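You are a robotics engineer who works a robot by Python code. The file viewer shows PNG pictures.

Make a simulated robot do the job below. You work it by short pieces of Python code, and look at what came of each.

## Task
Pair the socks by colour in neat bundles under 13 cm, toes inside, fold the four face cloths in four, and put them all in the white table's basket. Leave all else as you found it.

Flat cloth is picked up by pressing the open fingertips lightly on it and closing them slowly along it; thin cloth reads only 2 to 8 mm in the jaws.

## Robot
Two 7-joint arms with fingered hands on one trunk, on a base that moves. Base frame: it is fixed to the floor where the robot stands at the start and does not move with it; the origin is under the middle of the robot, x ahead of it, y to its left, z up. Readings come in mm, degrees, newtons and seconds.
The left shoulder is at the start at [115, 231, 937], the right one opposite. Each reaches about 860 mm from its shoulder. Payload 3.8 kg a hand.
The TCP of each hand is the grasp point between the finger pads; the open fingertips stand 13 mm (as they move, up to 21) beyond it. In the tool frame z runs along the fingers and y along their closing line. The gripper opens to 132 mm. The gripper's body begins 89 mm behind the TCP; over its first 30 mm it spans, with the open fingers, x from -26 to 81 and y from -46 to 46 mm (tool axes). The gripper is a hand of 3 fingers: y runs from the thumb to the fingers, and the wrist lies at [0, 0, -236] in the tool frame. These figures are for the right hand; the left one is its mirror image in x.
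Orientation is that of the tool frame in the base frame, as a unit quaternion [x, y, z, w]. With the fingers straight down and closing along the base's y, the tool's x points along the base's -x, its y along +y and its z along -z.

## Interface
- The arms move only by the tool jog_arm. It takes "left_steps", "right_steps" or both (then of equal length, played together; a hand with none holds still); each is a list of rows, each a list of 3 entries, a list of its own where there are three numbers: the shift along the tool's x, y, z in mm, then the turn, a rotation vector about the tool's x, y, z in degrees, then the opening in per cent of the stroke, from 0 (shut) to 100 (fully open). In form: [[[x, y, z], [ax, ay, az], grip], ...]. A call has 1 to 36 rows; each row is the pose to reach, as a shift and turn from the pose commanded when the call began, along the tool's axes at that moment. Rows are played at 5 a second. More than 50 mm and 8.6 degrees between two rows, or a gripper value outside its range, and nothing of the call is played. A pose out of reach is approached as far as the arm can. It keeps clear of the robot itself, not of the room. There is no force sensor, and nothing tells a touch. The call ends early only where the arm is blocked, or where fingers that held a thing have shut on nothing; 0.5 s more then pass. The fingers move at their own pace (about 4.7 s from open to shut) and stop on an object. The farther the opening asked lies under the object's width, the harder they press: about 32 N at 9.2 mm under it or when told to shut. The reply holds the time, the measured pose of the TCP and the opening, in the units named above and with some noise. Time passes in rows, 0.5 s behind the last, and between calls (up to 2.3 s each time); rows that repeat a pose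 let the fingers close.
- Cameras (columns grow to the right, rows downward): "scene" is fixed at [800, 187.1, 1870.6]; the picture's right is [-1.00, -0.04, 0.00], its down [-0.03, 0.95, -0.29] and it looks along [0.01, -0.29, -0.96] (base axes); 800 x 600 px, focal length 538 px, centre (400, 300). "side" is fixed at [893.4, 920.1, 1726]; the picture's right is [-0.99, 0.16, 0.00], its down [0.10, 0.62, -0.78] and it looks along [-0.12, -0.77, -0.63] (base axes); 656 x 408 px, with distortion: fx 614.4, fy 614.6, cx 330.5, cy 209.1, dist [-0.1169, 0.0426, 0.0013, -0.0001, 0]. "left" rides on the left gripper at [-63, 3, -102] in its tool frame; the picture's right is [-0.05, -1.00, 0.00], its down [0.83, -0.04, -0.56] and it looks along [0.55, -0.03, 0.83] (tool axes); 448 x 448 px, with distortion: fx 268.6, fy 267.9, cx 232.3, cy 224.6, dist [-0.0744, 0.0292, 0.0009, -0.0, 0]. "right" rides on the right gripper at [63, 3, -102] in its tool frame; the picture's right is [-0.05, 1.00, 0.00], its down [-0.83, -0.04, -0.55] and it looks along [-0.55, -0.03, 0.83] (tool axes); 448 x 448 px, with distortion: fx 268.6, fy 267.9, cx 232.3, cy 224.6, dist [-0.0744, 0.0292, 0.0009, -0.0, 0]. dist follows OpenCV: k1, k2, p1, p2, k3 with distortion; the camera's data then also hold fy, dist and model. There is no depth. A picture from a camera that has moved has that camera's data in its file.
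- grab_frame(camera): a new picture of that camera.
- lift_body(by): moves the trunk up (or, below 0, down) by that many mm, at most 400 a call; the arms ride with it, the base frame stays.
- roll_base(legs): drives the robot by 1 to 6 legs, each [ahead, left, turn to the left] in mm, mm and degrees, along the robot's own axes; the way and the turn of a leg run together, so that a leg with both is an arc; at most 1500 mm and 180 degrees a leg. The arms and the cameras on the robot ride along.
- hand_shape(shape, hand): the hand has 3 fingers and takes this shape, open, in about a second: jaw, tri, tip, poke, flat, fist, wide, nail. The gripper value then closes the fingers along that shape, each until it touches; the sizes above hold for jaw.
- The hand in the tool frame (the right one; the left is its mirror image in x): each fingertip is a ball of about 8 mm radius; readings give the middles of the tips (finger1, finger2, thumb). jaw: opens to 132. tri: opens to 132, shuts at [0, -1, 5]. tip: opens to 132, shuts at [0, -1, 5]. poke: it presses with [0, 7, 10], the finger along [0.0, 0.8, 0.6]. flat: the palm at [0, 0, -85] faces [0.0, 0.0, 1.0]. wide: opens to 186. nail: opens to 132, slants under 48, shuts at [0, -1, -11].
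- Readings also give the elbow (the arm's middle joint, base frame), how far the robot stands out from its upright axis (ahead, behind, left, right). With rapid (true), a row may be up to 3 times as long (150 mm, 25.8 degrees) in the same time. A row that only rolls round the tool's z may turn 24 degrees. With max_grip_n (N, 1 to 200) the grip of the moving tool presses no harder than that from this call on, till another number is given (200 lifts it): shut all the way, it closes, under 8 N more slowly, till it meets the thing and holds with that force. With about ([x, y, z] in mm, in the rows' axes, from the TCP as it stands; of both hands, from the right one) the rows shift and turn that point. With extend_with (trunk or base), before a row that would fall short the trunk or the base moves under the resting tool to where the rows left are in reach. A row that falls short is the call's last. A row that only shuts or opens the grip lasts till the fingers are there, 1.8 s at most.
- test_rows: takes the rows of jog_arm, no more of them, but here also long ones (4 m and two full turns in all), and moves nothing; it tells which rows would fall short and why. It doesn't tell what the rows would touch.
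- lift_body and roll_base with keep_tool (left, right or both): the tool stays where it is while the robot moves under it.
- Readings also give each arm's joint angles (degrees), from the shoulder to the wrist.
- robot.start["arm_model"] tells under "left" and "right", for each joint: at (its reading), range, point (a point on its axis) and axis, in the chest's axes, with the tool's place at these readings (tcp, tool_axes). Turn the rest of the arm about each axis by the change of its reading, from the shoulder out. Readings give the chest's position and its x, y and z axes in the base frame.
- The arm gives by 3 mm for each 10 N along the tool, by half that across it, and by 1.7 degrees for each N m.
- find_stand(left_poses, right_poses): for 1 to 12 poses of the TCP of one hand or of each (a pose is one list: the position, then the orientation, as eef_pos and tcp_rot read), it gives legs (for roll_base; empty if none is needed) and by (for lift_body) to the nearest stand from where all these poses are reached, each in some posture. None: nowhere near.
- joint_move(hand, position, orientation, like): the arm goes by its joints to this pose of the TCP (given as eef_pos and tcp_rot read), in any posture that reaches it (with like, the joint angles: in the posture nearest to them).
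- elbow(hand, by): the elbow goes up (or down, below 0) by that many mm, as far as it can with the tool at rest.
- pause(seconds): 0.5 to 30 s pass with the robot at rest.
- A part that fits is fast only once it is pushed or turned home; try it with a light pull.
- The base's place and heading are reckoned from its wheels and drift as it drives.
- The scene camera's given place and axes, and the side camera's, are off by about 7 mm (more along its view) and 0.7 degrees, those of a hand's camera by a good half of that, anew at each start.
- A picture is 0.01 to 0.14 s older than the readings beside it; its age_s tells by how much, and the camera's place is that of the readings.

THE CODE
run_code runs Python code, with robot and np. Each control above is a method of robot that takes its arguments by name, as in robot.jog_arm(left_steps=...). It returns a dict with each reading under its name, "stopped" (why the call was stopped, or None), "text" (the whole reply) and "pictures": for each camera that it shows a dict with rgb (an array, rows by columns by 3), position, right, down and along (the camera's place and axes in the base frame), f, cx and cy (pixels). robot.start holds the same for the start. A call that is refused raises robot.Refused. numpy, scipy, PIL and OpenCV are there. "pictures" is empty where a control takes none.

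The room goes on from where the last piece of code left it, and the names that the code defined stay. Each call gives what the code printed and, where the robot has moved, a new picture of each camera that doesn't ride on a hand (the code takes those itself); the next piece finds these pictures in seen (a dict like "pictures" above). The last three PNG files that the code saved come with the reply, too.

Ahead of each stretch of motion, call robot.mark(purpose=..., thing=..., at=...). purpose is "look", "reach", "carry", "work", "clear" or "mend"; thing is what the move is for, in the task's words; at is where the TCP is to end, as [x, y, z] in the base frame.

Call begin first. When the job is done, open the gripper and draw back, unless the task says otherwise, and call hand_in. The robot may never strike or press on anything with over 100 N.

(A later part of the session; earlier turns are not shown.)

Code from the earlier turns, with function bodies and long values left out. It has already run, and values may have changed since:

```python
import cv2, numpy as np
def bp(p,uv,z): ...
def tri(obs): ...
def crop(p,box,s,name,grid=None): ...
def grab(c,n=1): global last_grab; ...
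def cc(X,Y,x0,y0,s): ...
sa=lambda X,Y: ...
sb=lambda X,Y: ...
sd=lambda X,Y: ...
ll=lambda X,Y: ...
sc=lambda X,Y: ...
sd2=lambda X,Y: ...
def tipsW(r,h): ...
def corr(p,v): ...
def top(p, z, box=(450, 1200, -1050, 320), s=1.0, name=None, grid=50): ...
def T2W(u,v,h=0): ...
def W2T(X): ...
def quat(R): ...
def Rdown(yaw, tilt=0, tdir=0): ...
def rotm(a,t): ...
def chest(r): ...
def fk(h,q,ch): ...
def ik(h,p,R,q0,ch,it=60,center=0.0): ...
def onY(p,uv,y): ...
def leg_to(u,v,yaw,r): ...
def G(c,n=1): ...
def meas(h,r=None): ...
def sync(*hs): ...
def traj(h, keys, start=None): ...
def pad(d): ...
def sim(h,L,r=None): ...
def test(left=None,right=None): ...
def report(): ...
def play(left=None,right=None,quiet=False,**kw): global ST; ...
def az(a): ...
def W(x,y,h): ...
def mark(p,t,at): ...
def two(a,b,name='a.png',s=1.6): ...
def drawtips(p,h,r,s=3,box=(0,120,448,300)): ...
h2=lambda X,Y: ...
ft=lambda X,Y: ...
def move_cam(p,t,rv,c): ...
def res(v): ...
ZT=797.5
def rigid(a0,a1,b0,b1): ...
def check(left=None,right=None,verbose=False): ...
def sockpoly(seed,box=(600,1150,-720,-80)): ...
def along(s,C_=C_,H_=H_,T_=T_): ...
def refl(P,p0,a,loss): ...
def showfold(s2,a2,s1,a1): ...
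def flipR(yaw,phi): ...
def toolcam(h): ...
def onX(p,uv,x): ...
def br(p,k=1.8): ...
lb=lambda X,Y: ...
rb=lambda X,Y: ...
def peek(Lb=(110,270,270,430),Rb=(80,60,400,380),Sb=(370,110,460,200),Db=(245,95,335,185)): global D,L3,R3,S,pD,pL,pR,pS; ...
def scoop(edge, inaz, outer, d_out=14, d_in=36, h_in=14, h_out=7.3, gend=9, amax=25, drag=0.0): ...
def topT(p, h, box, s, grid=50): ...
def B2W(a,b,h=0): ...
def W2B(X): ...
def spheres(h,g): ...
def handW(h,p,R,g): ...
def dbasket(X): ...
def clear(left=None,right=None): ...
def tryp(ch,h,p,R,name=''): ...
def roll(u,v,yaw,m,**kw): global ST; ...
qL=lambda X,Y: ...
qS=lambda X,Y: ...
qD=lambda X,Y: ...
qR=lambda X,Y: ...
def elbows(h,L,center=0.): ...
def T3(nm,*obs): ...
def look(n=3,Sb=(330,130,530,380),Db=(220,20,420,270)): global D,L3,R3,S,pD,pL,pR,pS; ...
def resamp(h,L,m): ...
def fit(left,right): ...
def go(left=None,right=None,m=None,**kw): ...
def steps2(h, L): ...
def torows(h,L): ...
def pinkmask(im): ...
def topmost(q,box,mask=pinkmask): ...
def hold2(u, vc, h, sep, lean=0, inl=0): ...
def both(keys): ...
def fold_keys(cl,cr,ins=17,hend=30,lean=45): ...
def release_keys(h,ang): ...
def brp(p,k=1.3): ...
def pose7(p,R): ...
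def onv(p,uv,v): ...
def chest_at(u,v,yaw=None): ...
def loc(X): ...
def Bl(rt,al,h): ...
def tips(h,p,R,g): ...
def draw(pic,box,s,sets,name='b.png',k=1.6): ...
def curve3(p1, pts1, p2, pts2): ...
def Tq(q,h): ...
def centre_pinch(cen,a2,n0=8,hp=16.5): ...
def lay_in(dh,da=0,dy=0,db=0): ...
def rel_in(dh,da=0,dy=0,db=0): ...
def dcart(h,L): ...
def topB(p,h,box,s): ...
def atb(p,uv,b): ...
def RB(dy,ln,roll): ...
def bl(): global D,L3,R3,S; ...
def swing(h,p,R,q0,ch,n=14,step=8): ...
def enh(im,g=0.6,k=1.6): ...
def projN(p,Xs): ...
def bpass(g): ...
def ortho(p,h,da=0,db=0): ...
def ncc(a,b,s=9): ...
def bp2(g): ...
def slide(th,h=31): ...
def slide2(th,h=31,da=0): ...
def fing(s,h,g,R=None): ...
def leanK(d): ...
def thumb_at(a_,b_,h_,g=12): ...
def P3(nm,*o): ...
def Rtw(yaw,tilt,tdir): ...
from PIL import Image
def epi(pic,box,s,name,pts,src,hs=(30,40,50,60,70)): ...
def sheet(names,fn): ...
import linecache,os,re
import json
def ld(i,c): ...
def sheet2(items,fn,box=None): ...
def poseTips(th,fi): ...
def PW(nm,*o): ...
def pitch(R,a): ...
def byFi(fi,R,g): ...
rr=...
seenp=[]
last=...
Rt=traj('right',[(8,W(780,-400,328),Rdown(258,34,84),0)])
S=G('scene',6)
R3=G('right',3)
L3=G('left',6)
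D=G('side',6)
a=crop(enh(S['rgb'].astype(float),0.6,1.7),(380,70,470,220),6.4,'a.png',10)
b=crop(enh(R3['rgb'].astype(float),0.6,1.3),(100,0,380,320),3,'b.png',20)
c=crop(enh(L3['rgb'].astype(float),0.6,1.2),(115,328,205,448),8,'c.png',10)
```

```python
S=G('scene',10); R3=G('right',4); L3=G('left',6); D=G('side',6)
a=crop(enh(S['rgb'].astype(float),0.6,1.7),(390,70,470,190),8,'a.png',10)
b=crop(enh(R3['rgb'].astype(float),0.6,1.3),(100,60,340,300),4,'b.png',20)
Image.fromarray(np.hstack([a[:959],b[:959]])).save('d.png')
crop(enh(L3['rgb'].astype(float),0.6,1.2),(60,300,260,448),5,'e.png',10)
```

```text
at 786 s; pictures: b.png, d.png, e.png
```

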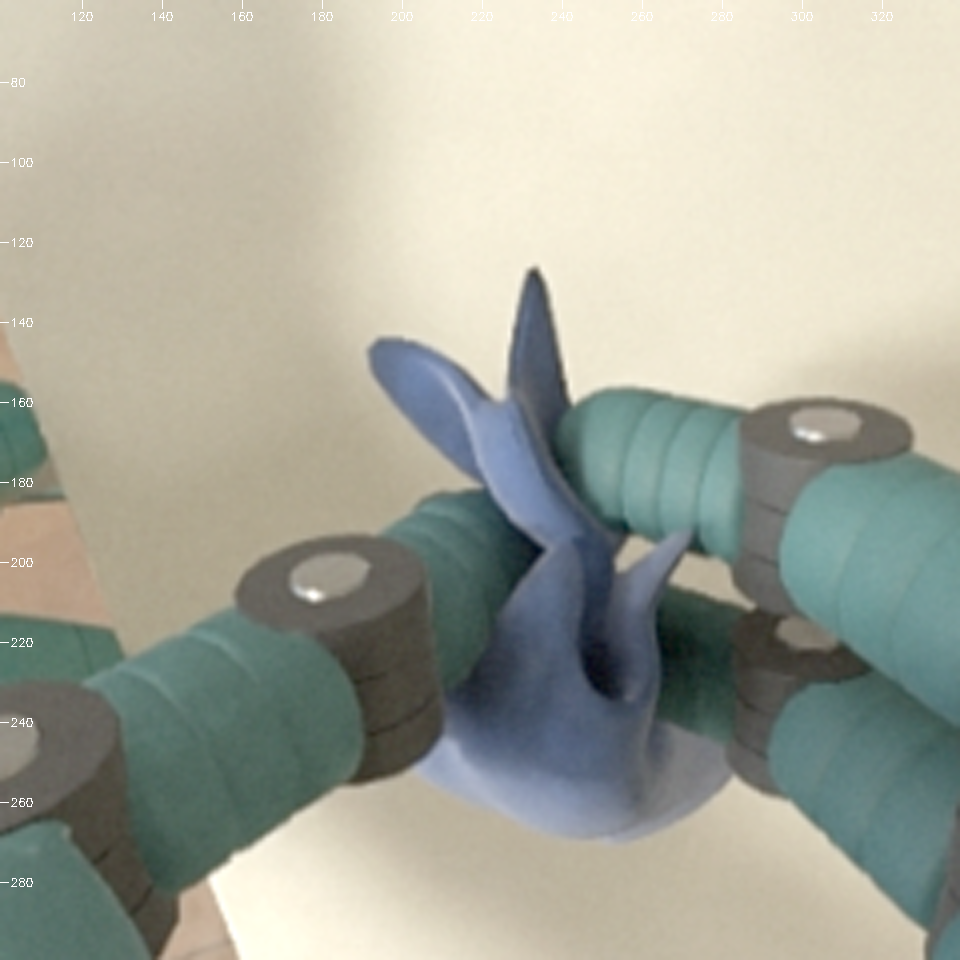

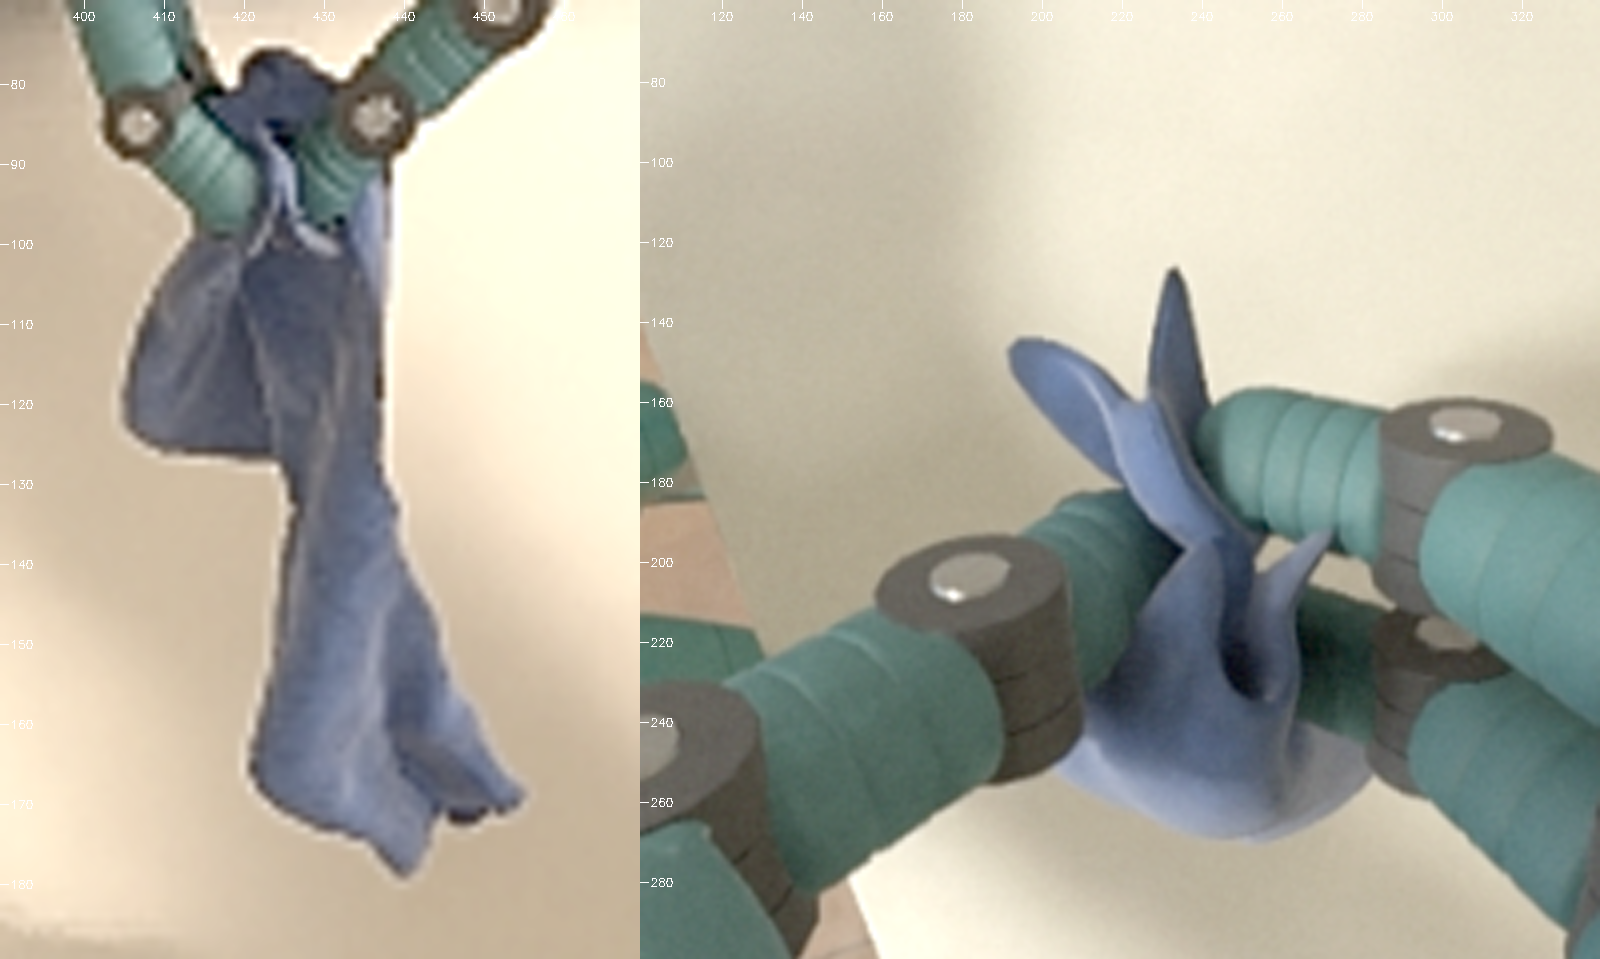

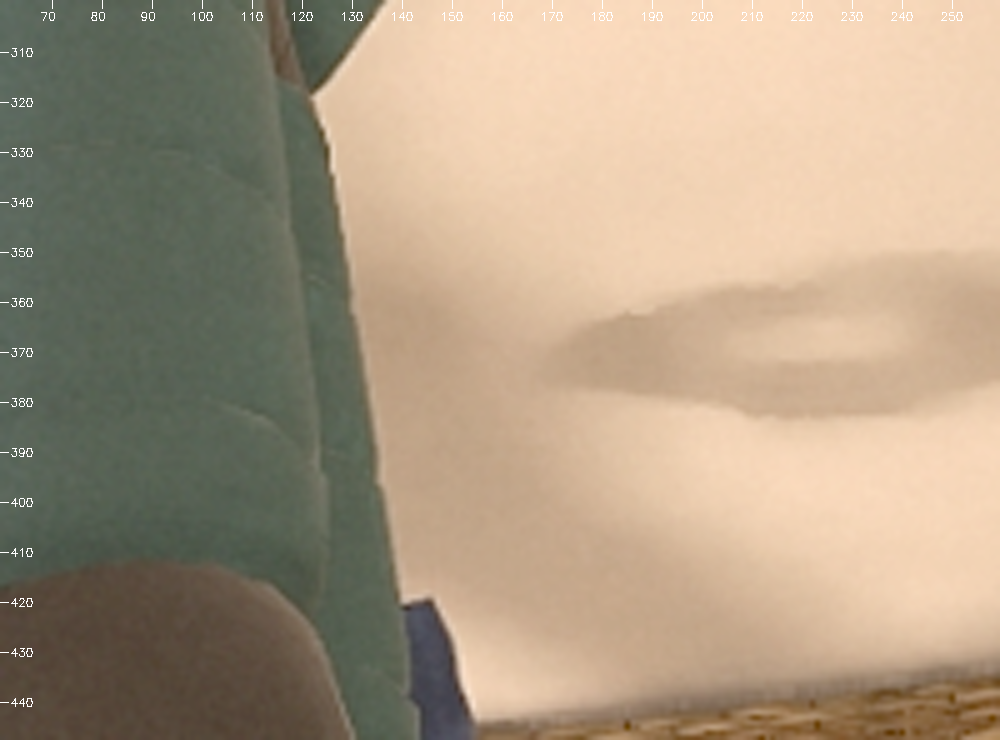

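```python
PW('outer heel',(S,(405.5,121)),(D,(275.8,94)))
PW('outer heel2',(S,(409,125)),(D,(279,102)))
PW('cross',(S,(424,127)),(D,(293.5,108)))
PW('rimL',(S,(440,179)),(L3,(146,419)))
def stretch(p,box,s,name):
    x0,y0,x1,y1=box; g=p['rgb'][y0:y1,x0:x1].astype(float).mean(2); lo,hi=np.percentile(g,[3,97]); g=np.clip((g-lo)/(hi-lo),0,1)*255
    im=np.repeat(cv2.resize(g,None,fx=s,fy=s,interpolation=cv2.INTER_CUBIC).clip(0,255).astype(np.uint8)[...,None],3,2); Image.fromarray(im).save(name)
S=G('scene',16); L3=G('left',12)
stretch(S,(235,165,425,240),7,'a.png'); stretch(L3,(150,330,448,420),4.5,'b.png')
```

```text
outer heel [ 813. -437.] 196 [0.1, 0.1]
outer heel2 [ 805. -449.] 166 [0.5, 0.5]
cross [ 771. -465.] 137 [4.1, 4.1]
rimL [ 747. -382.] 78 [9.4, 9.4]
at 786 s; pictures: a.png, b.png
```

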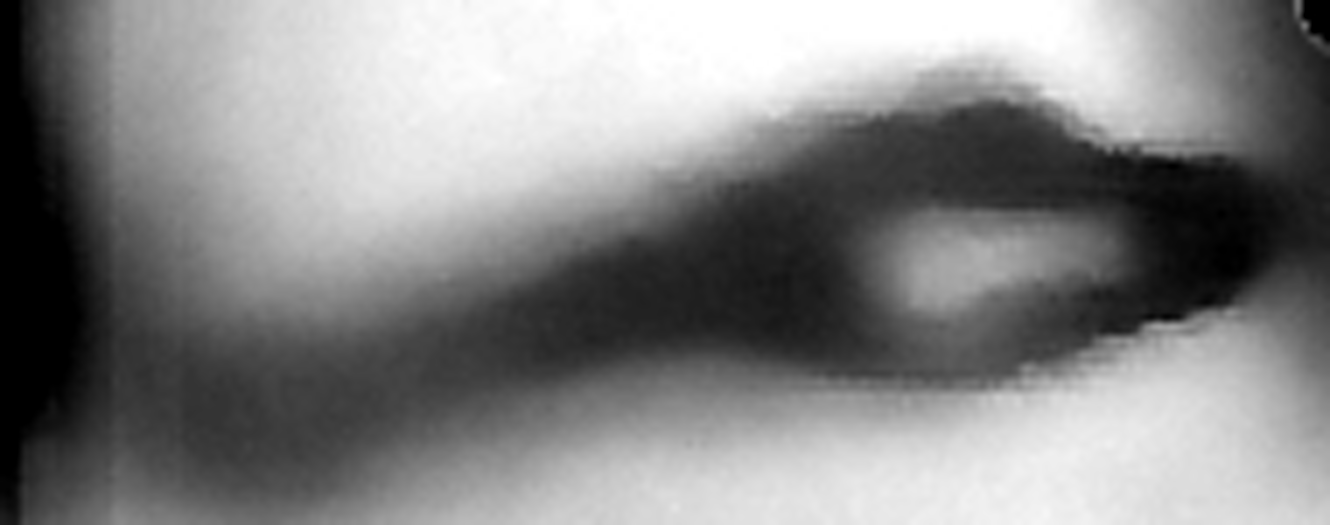

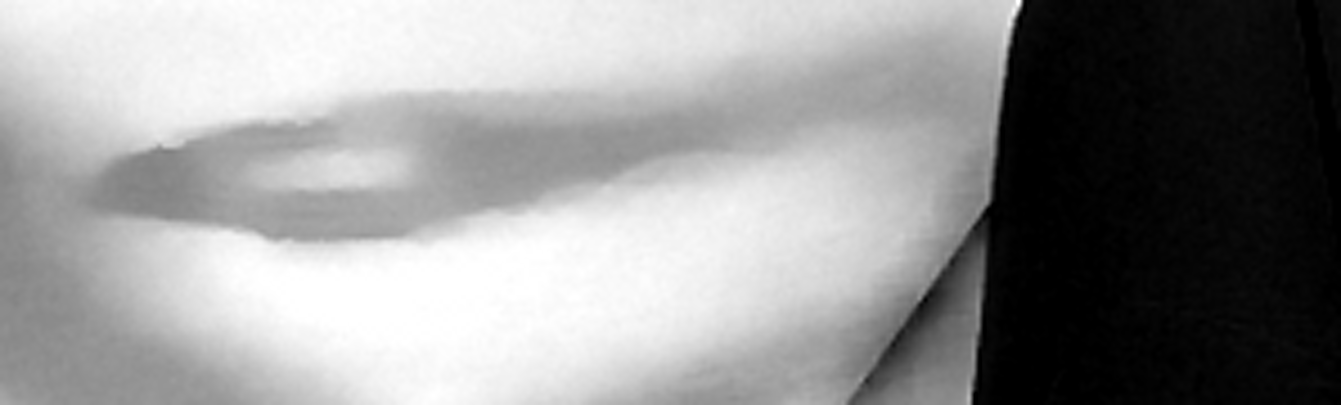

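```python
Rl=Rdown(86,42,266)
Lt=traj('left',[(9,W(790,-235,128),Rl,40)])
Rt=traj('right',[(9,W(780,-400,322),Rdown(194,32,20),0)])
elbows('left',Lt); elbows('right',Rt)
go(Lt,Rt,('look','blue socks','left'))
L3=G('left',6); S=G('scene',6); D=G('side',6)
crop(enh(L3['rgb'].astype(float),0.65,1.3),(0,0,448,448),2.4,'a.png',20)
a=crop(enh(S['rgb'].astype(float),0.6,1.7),(380,70,470,190),8,'b.png',10)
b=crop(enh(D['rgb'].astype(float),0.6,1.7),(245,35,335,155),8,'b.png',10)
Image.fromarray(np.hstack([a,b])).save('b.png')
```

```text
left lowest elbow 8 [ 181.4 -109.7  349.7] [118.  61. -85. 116. -61.  43.  57.] max err 0.0
right lowest elbow 0 [  -29.5 -1033.9   397.5] [ 125.  107.  -59.  122.  -45.   79. -100.] max err 0.0
clear {'basket': (356.3, 4, 'right'), 'table': (108.3, 8, 'left'), 'knuckle': (121.4, 8, 'left'), 'wall': (278.2, 0, 'left'), 'hands': (191.1, 8)}
left T [ 231.2 -548.6  128.8] W [ 789.7 -235.1  926.3] err [-0.3 -0.1  0.8] rot 0.4 w 38.8 tips [[-11.2, 28.2, 5.3], [11.9, 28.2, 5.2], [-0.1, -28.3, 3.4]] q [117.  61. -83. 116. -61.  43.  57.] elb [682.0, 195.0, 1142.9]
right T [ 200.7 -710.8  321.4] W [ 781.  -400.  1118.9] err [ 1.  -0.  -0.6] rot 0.3 w 8.4 tips [[12.7, 9.3, 3.8], [-12.3, 10.0, 4.4], [0.3, -8.8, 2.2]] q [135.  97. -55. 137. -69.  92. -20.] elb [636.0, -722.9, 1217.0]
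t 788.2 chest [413.1, -237.7, 1079.6]
at 790 s; pictures: scene, side, a.png, b.png
```

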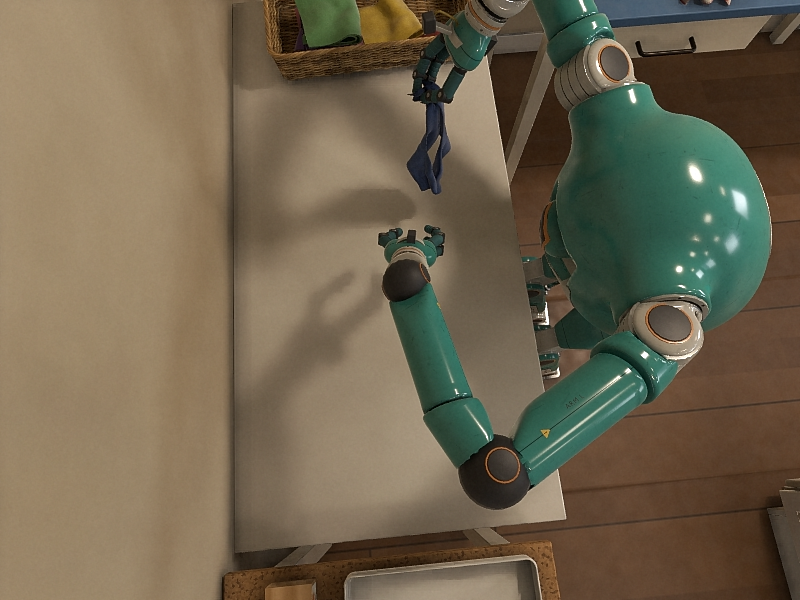

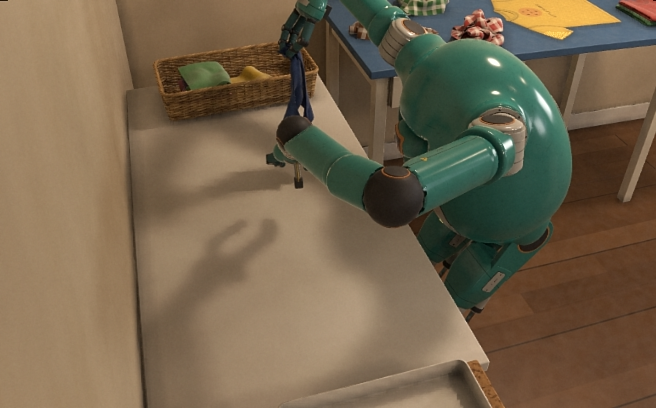

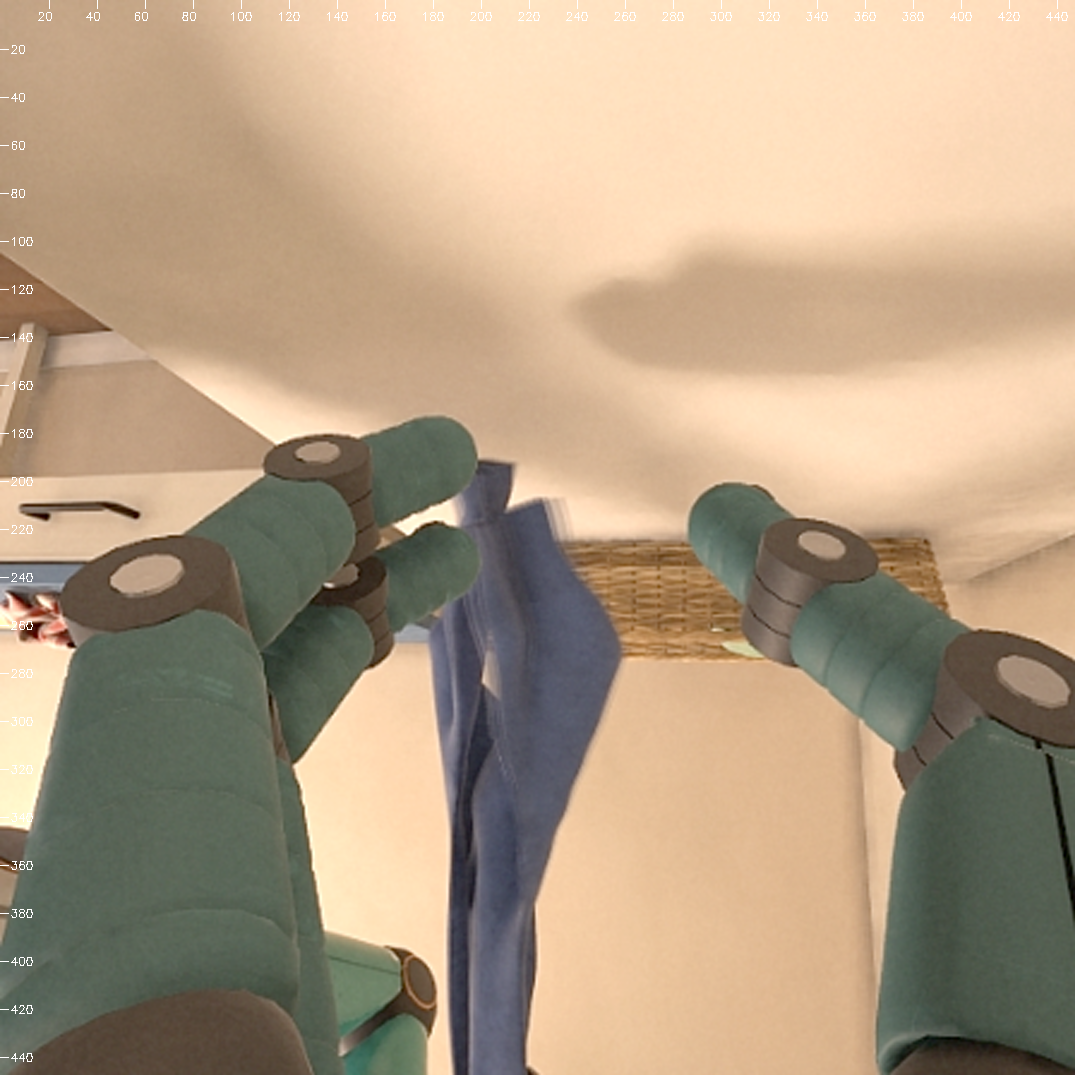

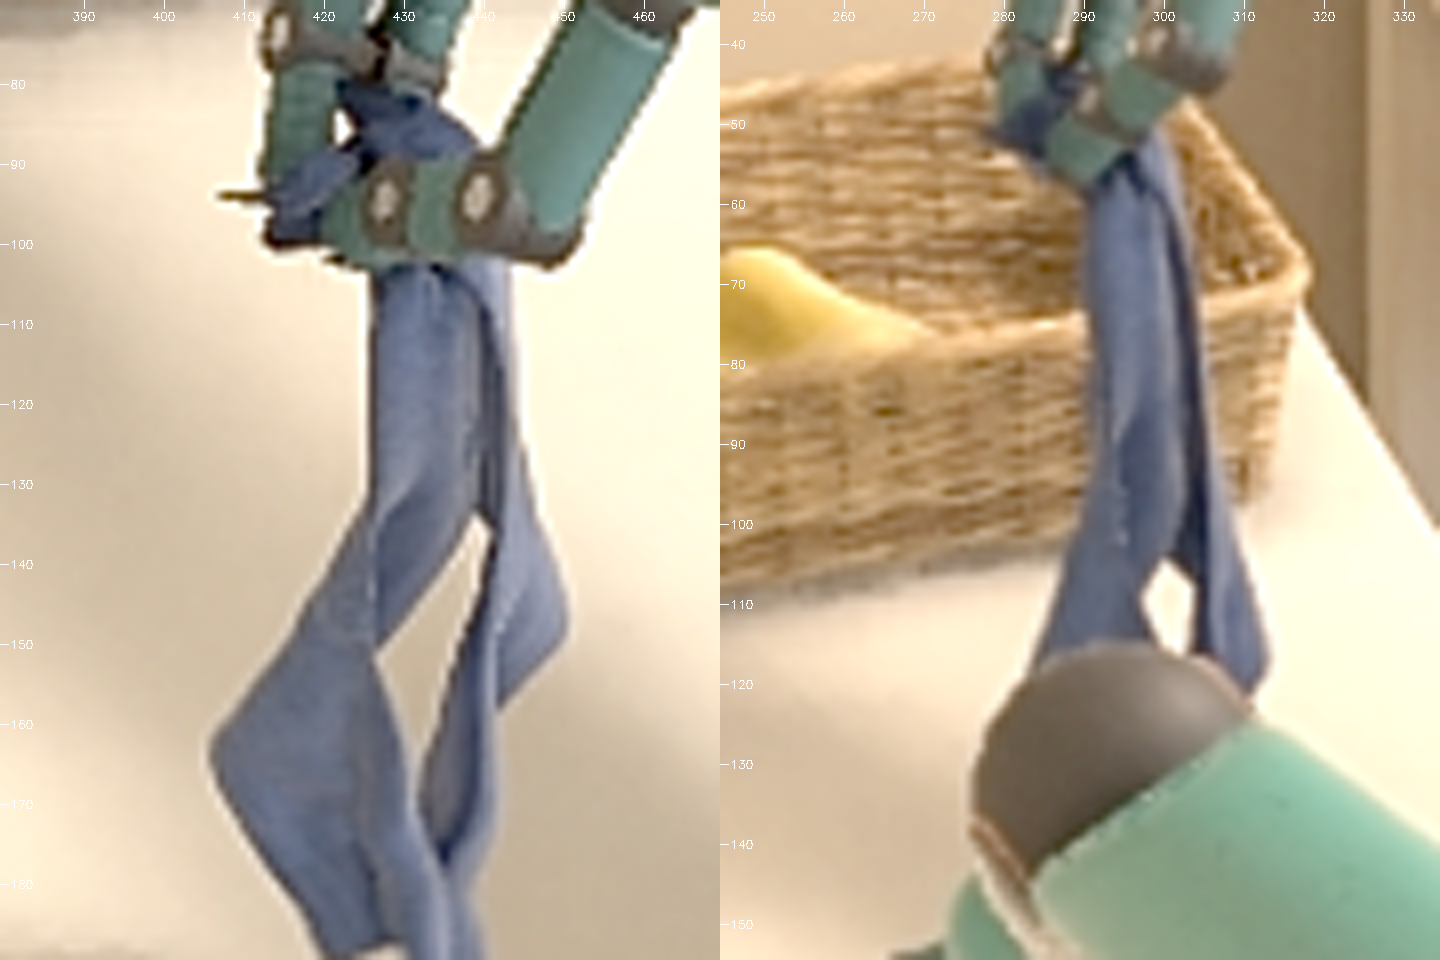

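```python
L3=G('left',4); S=G('scene',4)
a=crop(enh(L3['rgb'].astype(float),0.65,1.3)[::-1,::-1].copy(),(448-290,448-400,448-150,448-170),4.4,'a.png',None)
b=crop(enh(S['rgb'].astype(float),0.6,1.7),(385,100,470,210),9.2,'b.png',10)
Image.fromarray(np.hstack([a[:1010],b[:1010]])).save('d.png')
os.remove('a.png'); os.remove('b.png')
```

```text
at 790 s; pictures: d.png
```

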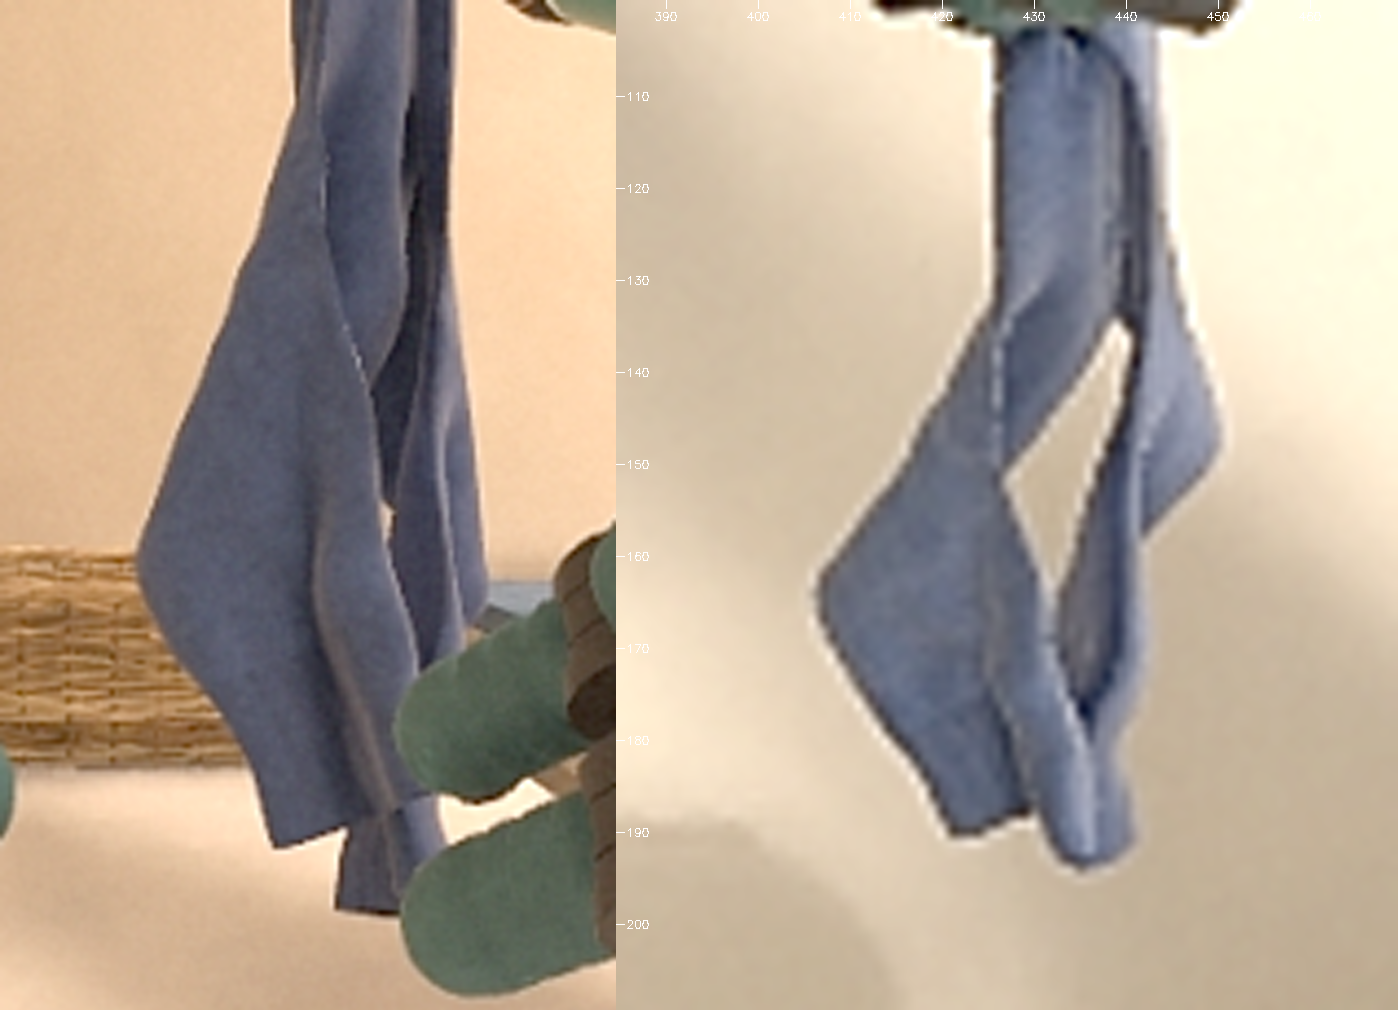

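```python
Lt=traj('left',[(10,W(700,-60,145),Rdown(104,14,284),50)])
Rt=traj('right',[(10,W(800,-285,312),Rdown(244,30,68),0),(3,W(800,-300,268),Rdown(246,28,70),0),(5,W(795,-378,205),Rdown(248,25,72),0),(5,W(790,-446,146),Rdown(252,22,76),0)])
elbows('left',Lt); elbows('right',Rt)
go(Lt,Rt,('work','blue socks'))
peek(Lb=(130,200,350,420),Rb=(0,0,448,448),Sb=(360,110,490,260),Db=(235,95,345,215))
```

```text
left lowest elbow 0 [ 176.1 -104.2  358.5] [120.  63. -85. 118. -63.  44.  62.] max err 0.0
right lowest elbow 18 [   -5.1 -1033.5   377.7] [107. 103. -59. 133. -63.  69. -93.] max err 0.0
clear {'basket': (227.9, 22, 'right'), 'table': (109.9, 0, 'left'), 'knuckle': (123.7, 0, 'left'), 'wall': (319.0, 0, 'left'), 'hands': (185.2, 2)}
left T [ 166.5 -363.2  145.8] W [700.9 -60.  943.3] err [0.9 0.  0.8] rot 0.4 w 48.4 tips [[-12.7, 32.7, 4.5], [12.4, 34.1, 5.3], [-0.3, -34.1, 4.2]] q [135.  86. -92. 140. -68.  66.  85.] elb [564.9, 266.8, 1213.0]
right T [ 204.7 -758.1  145.1] W [ 791.3 -446.3  942.6] err [ 1.3 -0.3 -0.9] rot 0.2 w 8.4 tips [[12.2, 8.9, 2.6], [-12.3, 10.0, 4.4], [0.3, -8.8, 2.2]] q [  96.  111.  -60.  134.  -63.   64. -109.] elb [578.9, -761.0, 1179.0]
t 794.6 chest [413.1, -237.8, 1079.7]
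at 795 s; pictures: scene, side, a.png, b.png
```

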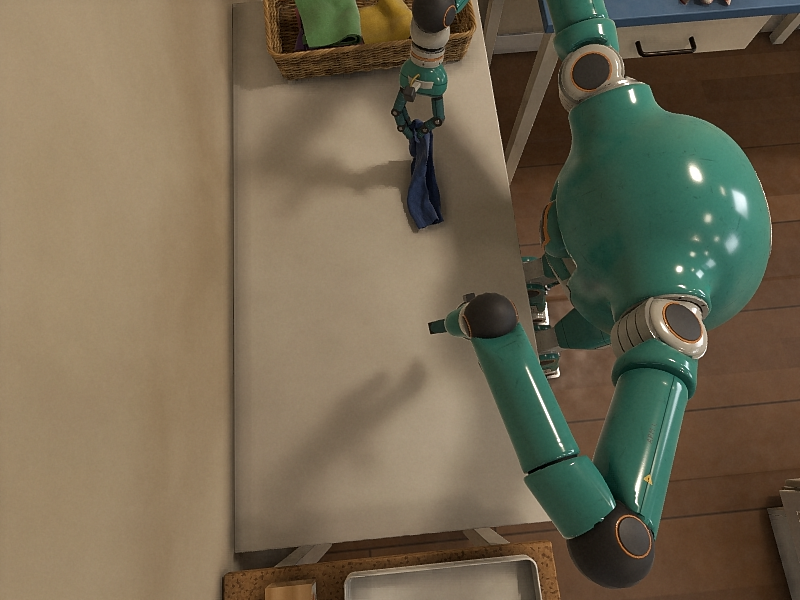

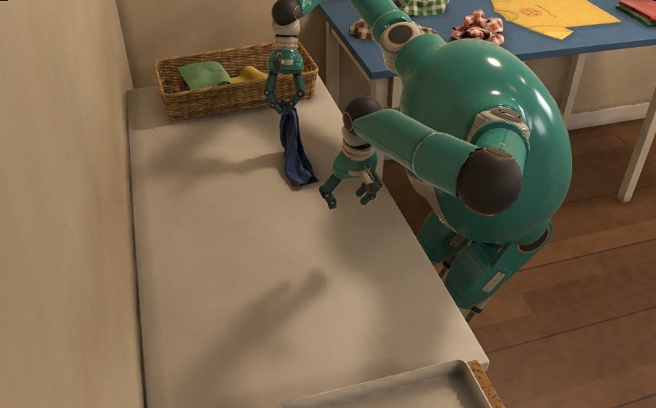

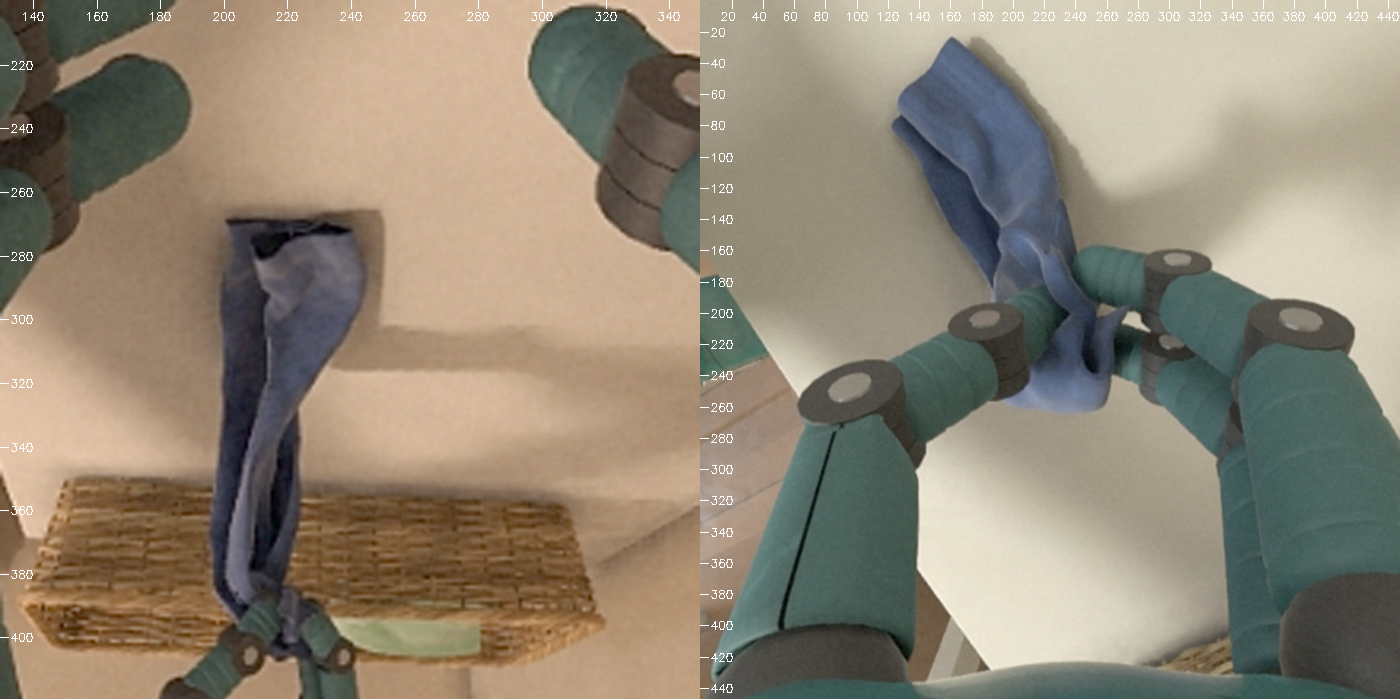

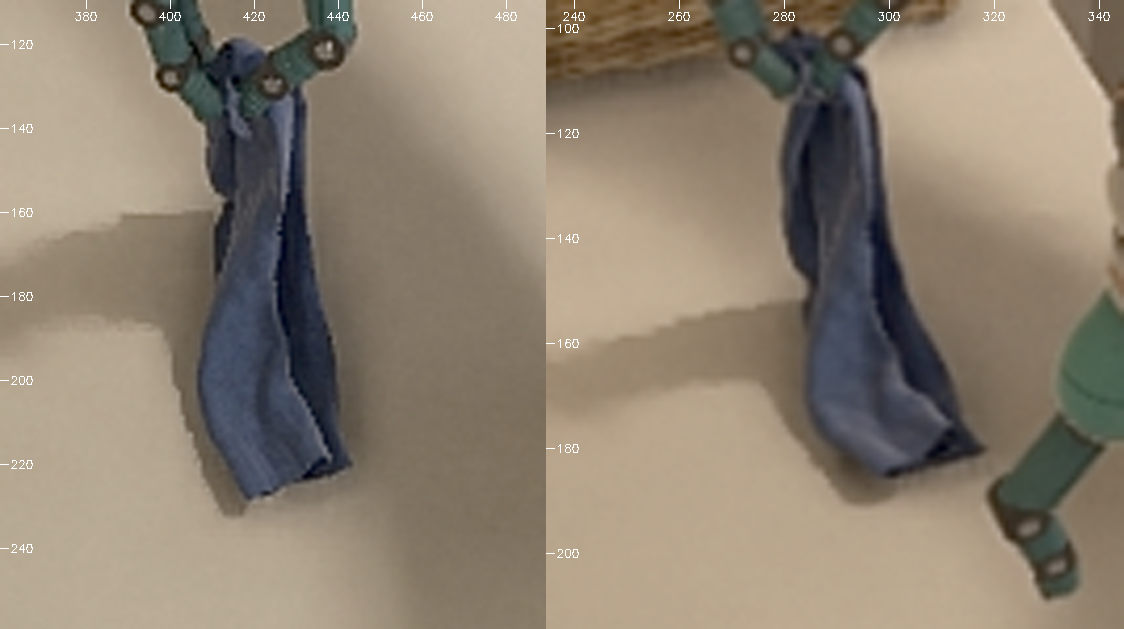

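```python
Rt=traj('right',[(3,W(784,-458,108),Rdown(250,18,76),0),(4,W(776,-432,62),Rdown(252,10,78),0),(4,W(773,-384,30),Rdown(255,2,80),0)])
go(None,Rt,('work','blue socks'))
peek(Lb=(160,220,310,370),Rb=(60,0,420,360),Sb=(370,140,480,250),Db=(245,105,345,205))
```

```text
clear {'basket': (206.6, 2, 'right'), 'table': (16.6, 10, 'right'), 'knuckle': (34.5, 10, 'right'), 'wall': (371.7, 0, 'right'), 'hands': (245.8, 10)}
left T [ 166.4 -363.4  145.9] W [700.8 -60.2 943.4] err [ 0.8 -0.2  0.9] rot 0.4 w 48.4 tips [[-12.7, 32.7, 4.5], [12.4, 34.1, 5.3], [-0.3, -34.1, 4.2]] q [135.  86. -92. 140. -68.  66.  85.] elb [564.9, 266.8, 1213.0]
right T [ 196.3 -693.7   29.8] W [ 774.4 -383.6  827.3] err [ 1.4  0.4 -0.2] rot 0.2 w 8.4 tips [[12.2, 8.9, 2.6], [-12.3, 10.0, 4.4], [0.3, -8.8, 2.2]] q [ 98.  79. -72. 135. -92.  80. -78.] elb [727.0, -684.0, 1105.2]
t 797.3 chest [413.0, -237.8, 1079.8]
at 797 s; pictures: scene, side, a.png, b.png
```

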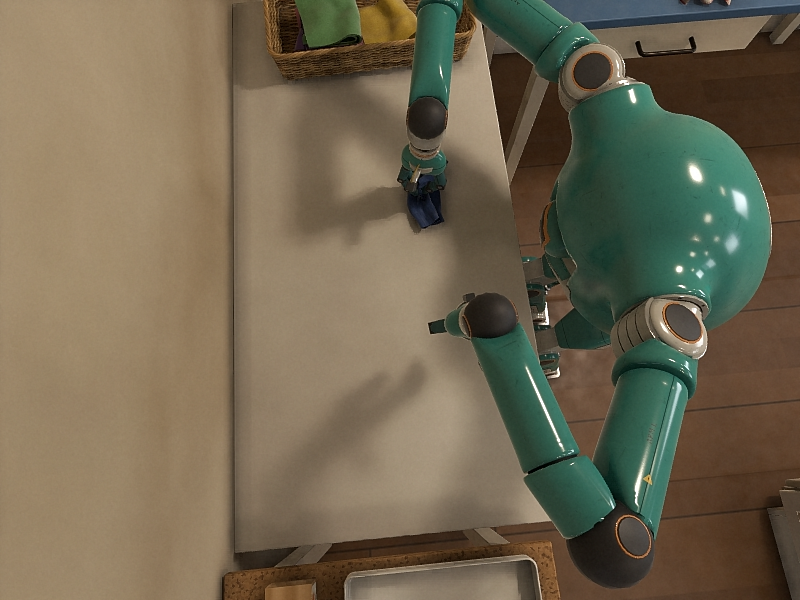

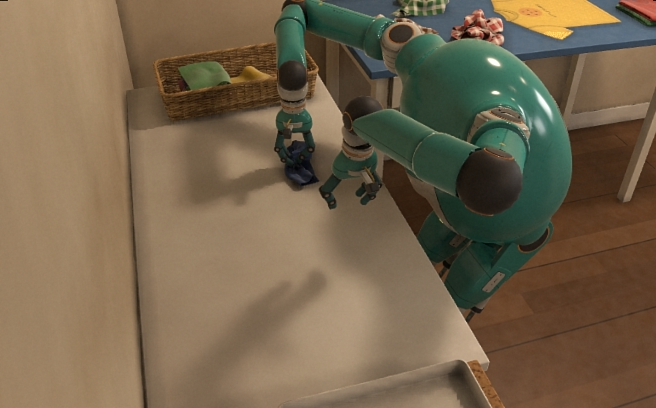

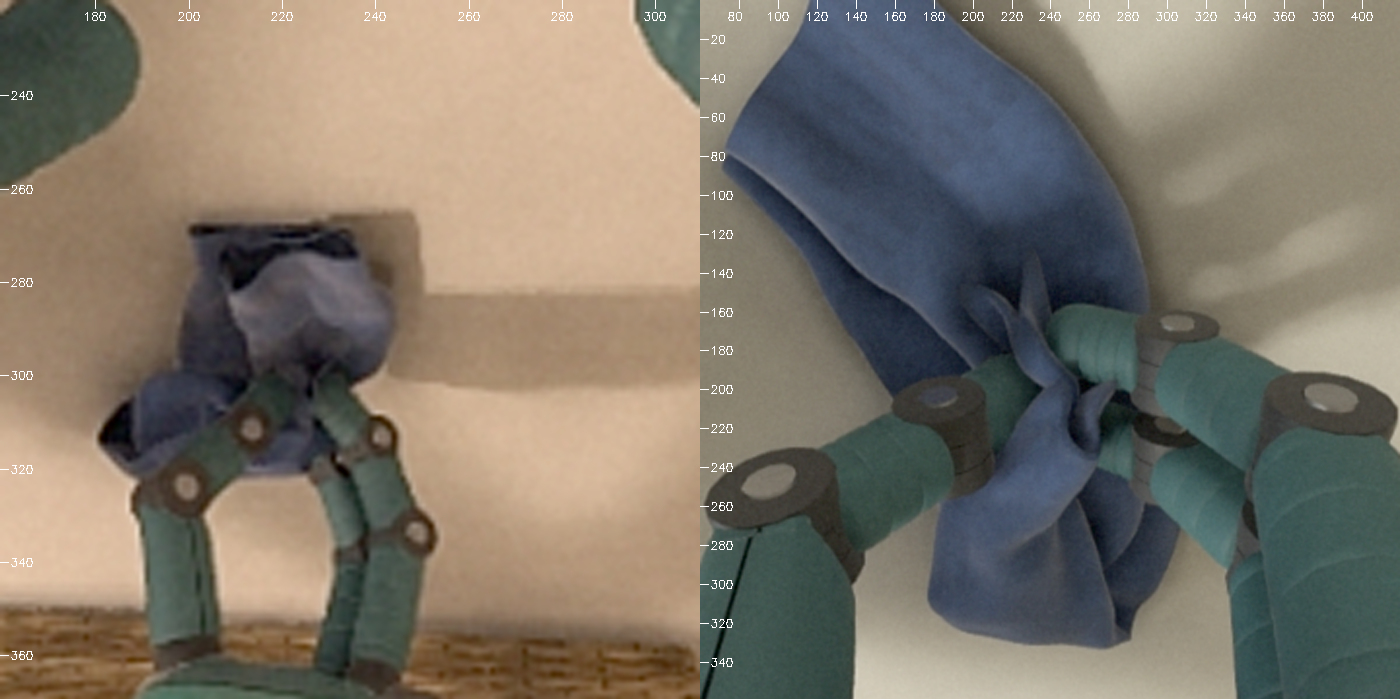

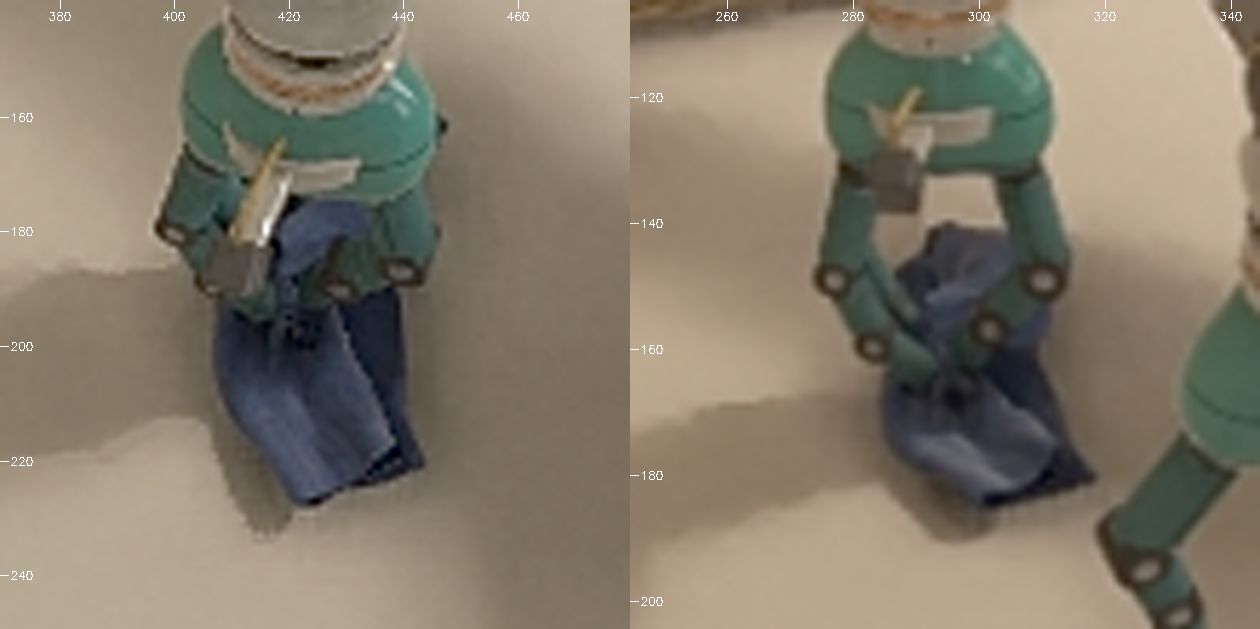

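```python
R3=G('right',6); S=G('scene',8)
box=(690,850,-520,-280)
ims=[]
for p_,h in ((R3,10),(S,8)):
    q=dict(p_); q['rgb']=enh(p_['rgb'].astype(float),0.65,1.7)
    ims.append(top(q,ZT+h,box,4,None,20)[0])
Image.fromarray(np.vstack(ims)).save('d.png')
PW('rim near low',(S,pS(425,463)),(D,pD(1095,477)),(L3,pL(190,229)))
PW('rim far',(S,pS(305,503)),(D,pD(985,503)),(L3,pL(350,232)))
PW('horn1',(R3,pR(1033,257)),(S,pS(287,340)))
for uv in (pR(940,612),pR(1120,645),pR(1178,510)): print([bp(R3,uv,ZT+h)[:2].round() for h in (5,15,25)])
```

```text
rim near low [ 724. -321.] 6 [0.2, 0.8, 0.8]
rim far [ 770. -300.] 13 [1.1, 0.6, 1.0]
horn1 [ 781. -351.] 44 [2.5, 2.5]
[array([ 705., -472.]), array([ 711., -461.]), array([ 718., -451.])]
[array([ 765., -513.]), array([ 767., -499.]), array([ 769., -486.])]
[array([ 799., -450.]), array([ 799., -441.]), array([ 798., -432.])]
at 797 s; pictures: d.png
```

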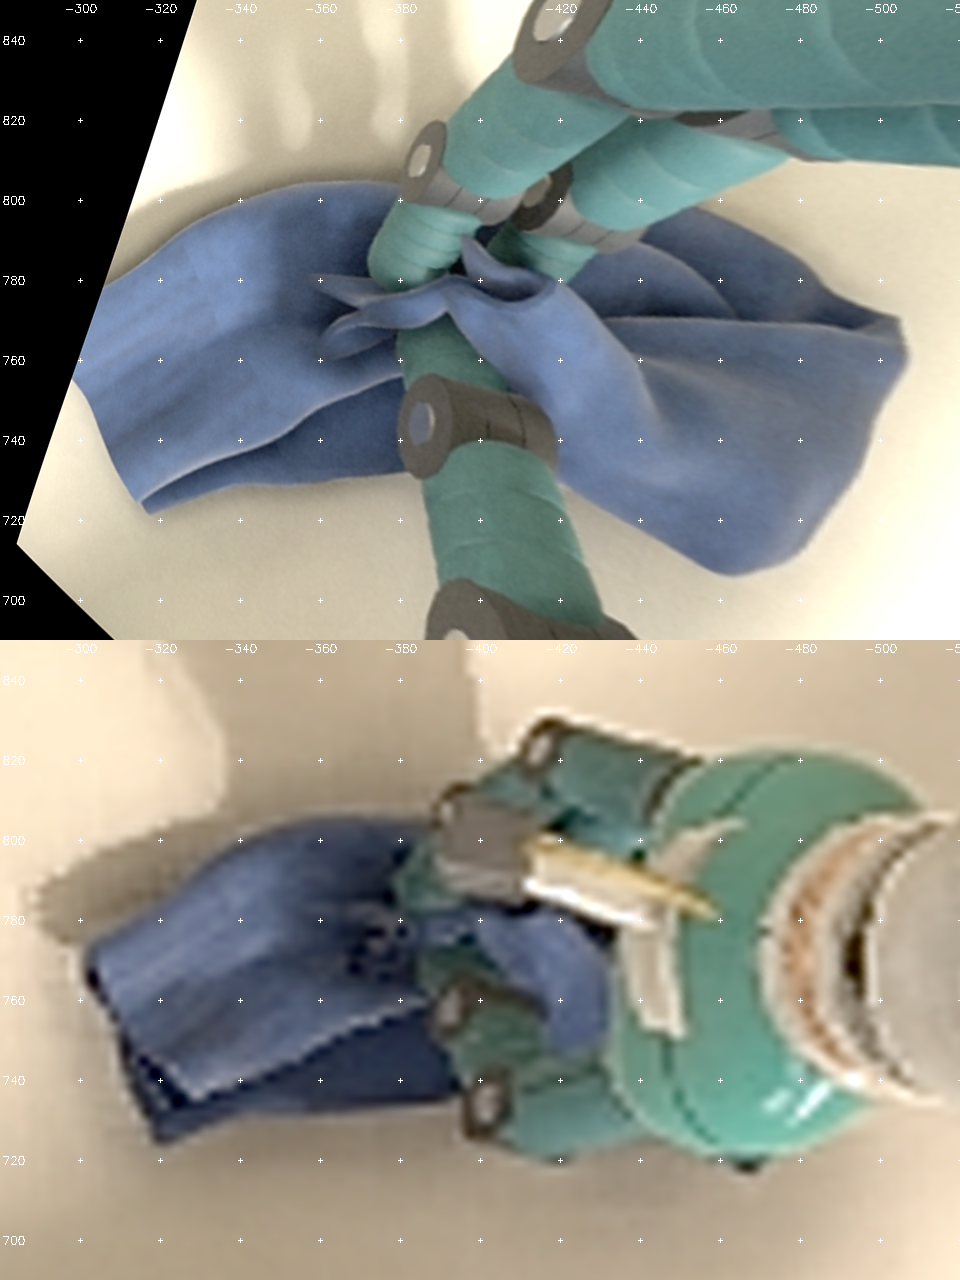

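```python
Rr=Rdown(258,0,80)
Rt=traj('right',[(2,W(769,-373,21),Rr,0),(6,W(769,-372,21),Rr,34),(3,W(768,-371,66),Rr,42),(8,W(760,-345,125),Rdown(204,4,-70),44)])
go(None,Rt,('clear','blue socks'),max_grip_n=200)
peek(Lb=(160,220,310,370),Rb=(100,0,448,348),Sb=(370,140,480,250),Db=(245,105,345,205)); RU3=G('right',6)
q=dict(RU3); q['rgb']=enh(RU3['rgb'].astype(float),0.65,1.6); top(q,ZT+10,(680,850,-530,-270),4.4,'d.png',20);
```

```text
clear {'basket': (287.5, 0, 'right'), 'table': (8.0, 1, 'right'), 'knuckle': (26.0, 1, 'right'), 'wall': (349.3, 18, 'right'), 'hands': (204.9, 18)}
left T [ 166.5 -363.4  146. ] W [700.9 -60.2 943.5] err [ 0.9 -0.2  1. ] rot 0.4 w 48.4 tips [[-12.7, 32.7, 4.5], [12.4, 34.1, 5.3], [-0.3, -34.1, 4.2]] q [135.  86. -92. 140. -68.  66.  85.] elb [564.9, 266.8, 1213.0]
right T [ 188.8 -653.4  124.9] W [ 761.6 -344.7  922.4] err [ 1.6  0.3 -0.1] rot 0.4 w 42.0 tips [[11.6, 30.2, 5.3], [-11.3, 29.3, 6.3], [-0.1, -29.7, 4.0]] q [116.  70. -70. 132. -77.  93. -17.] elb [761.3, -628.1, 1155.9]
t 802.5 chest [413.0, -237.9, 1080.0]
at 802 s; pictures: scene, side, a.png, b.png, d.png
```

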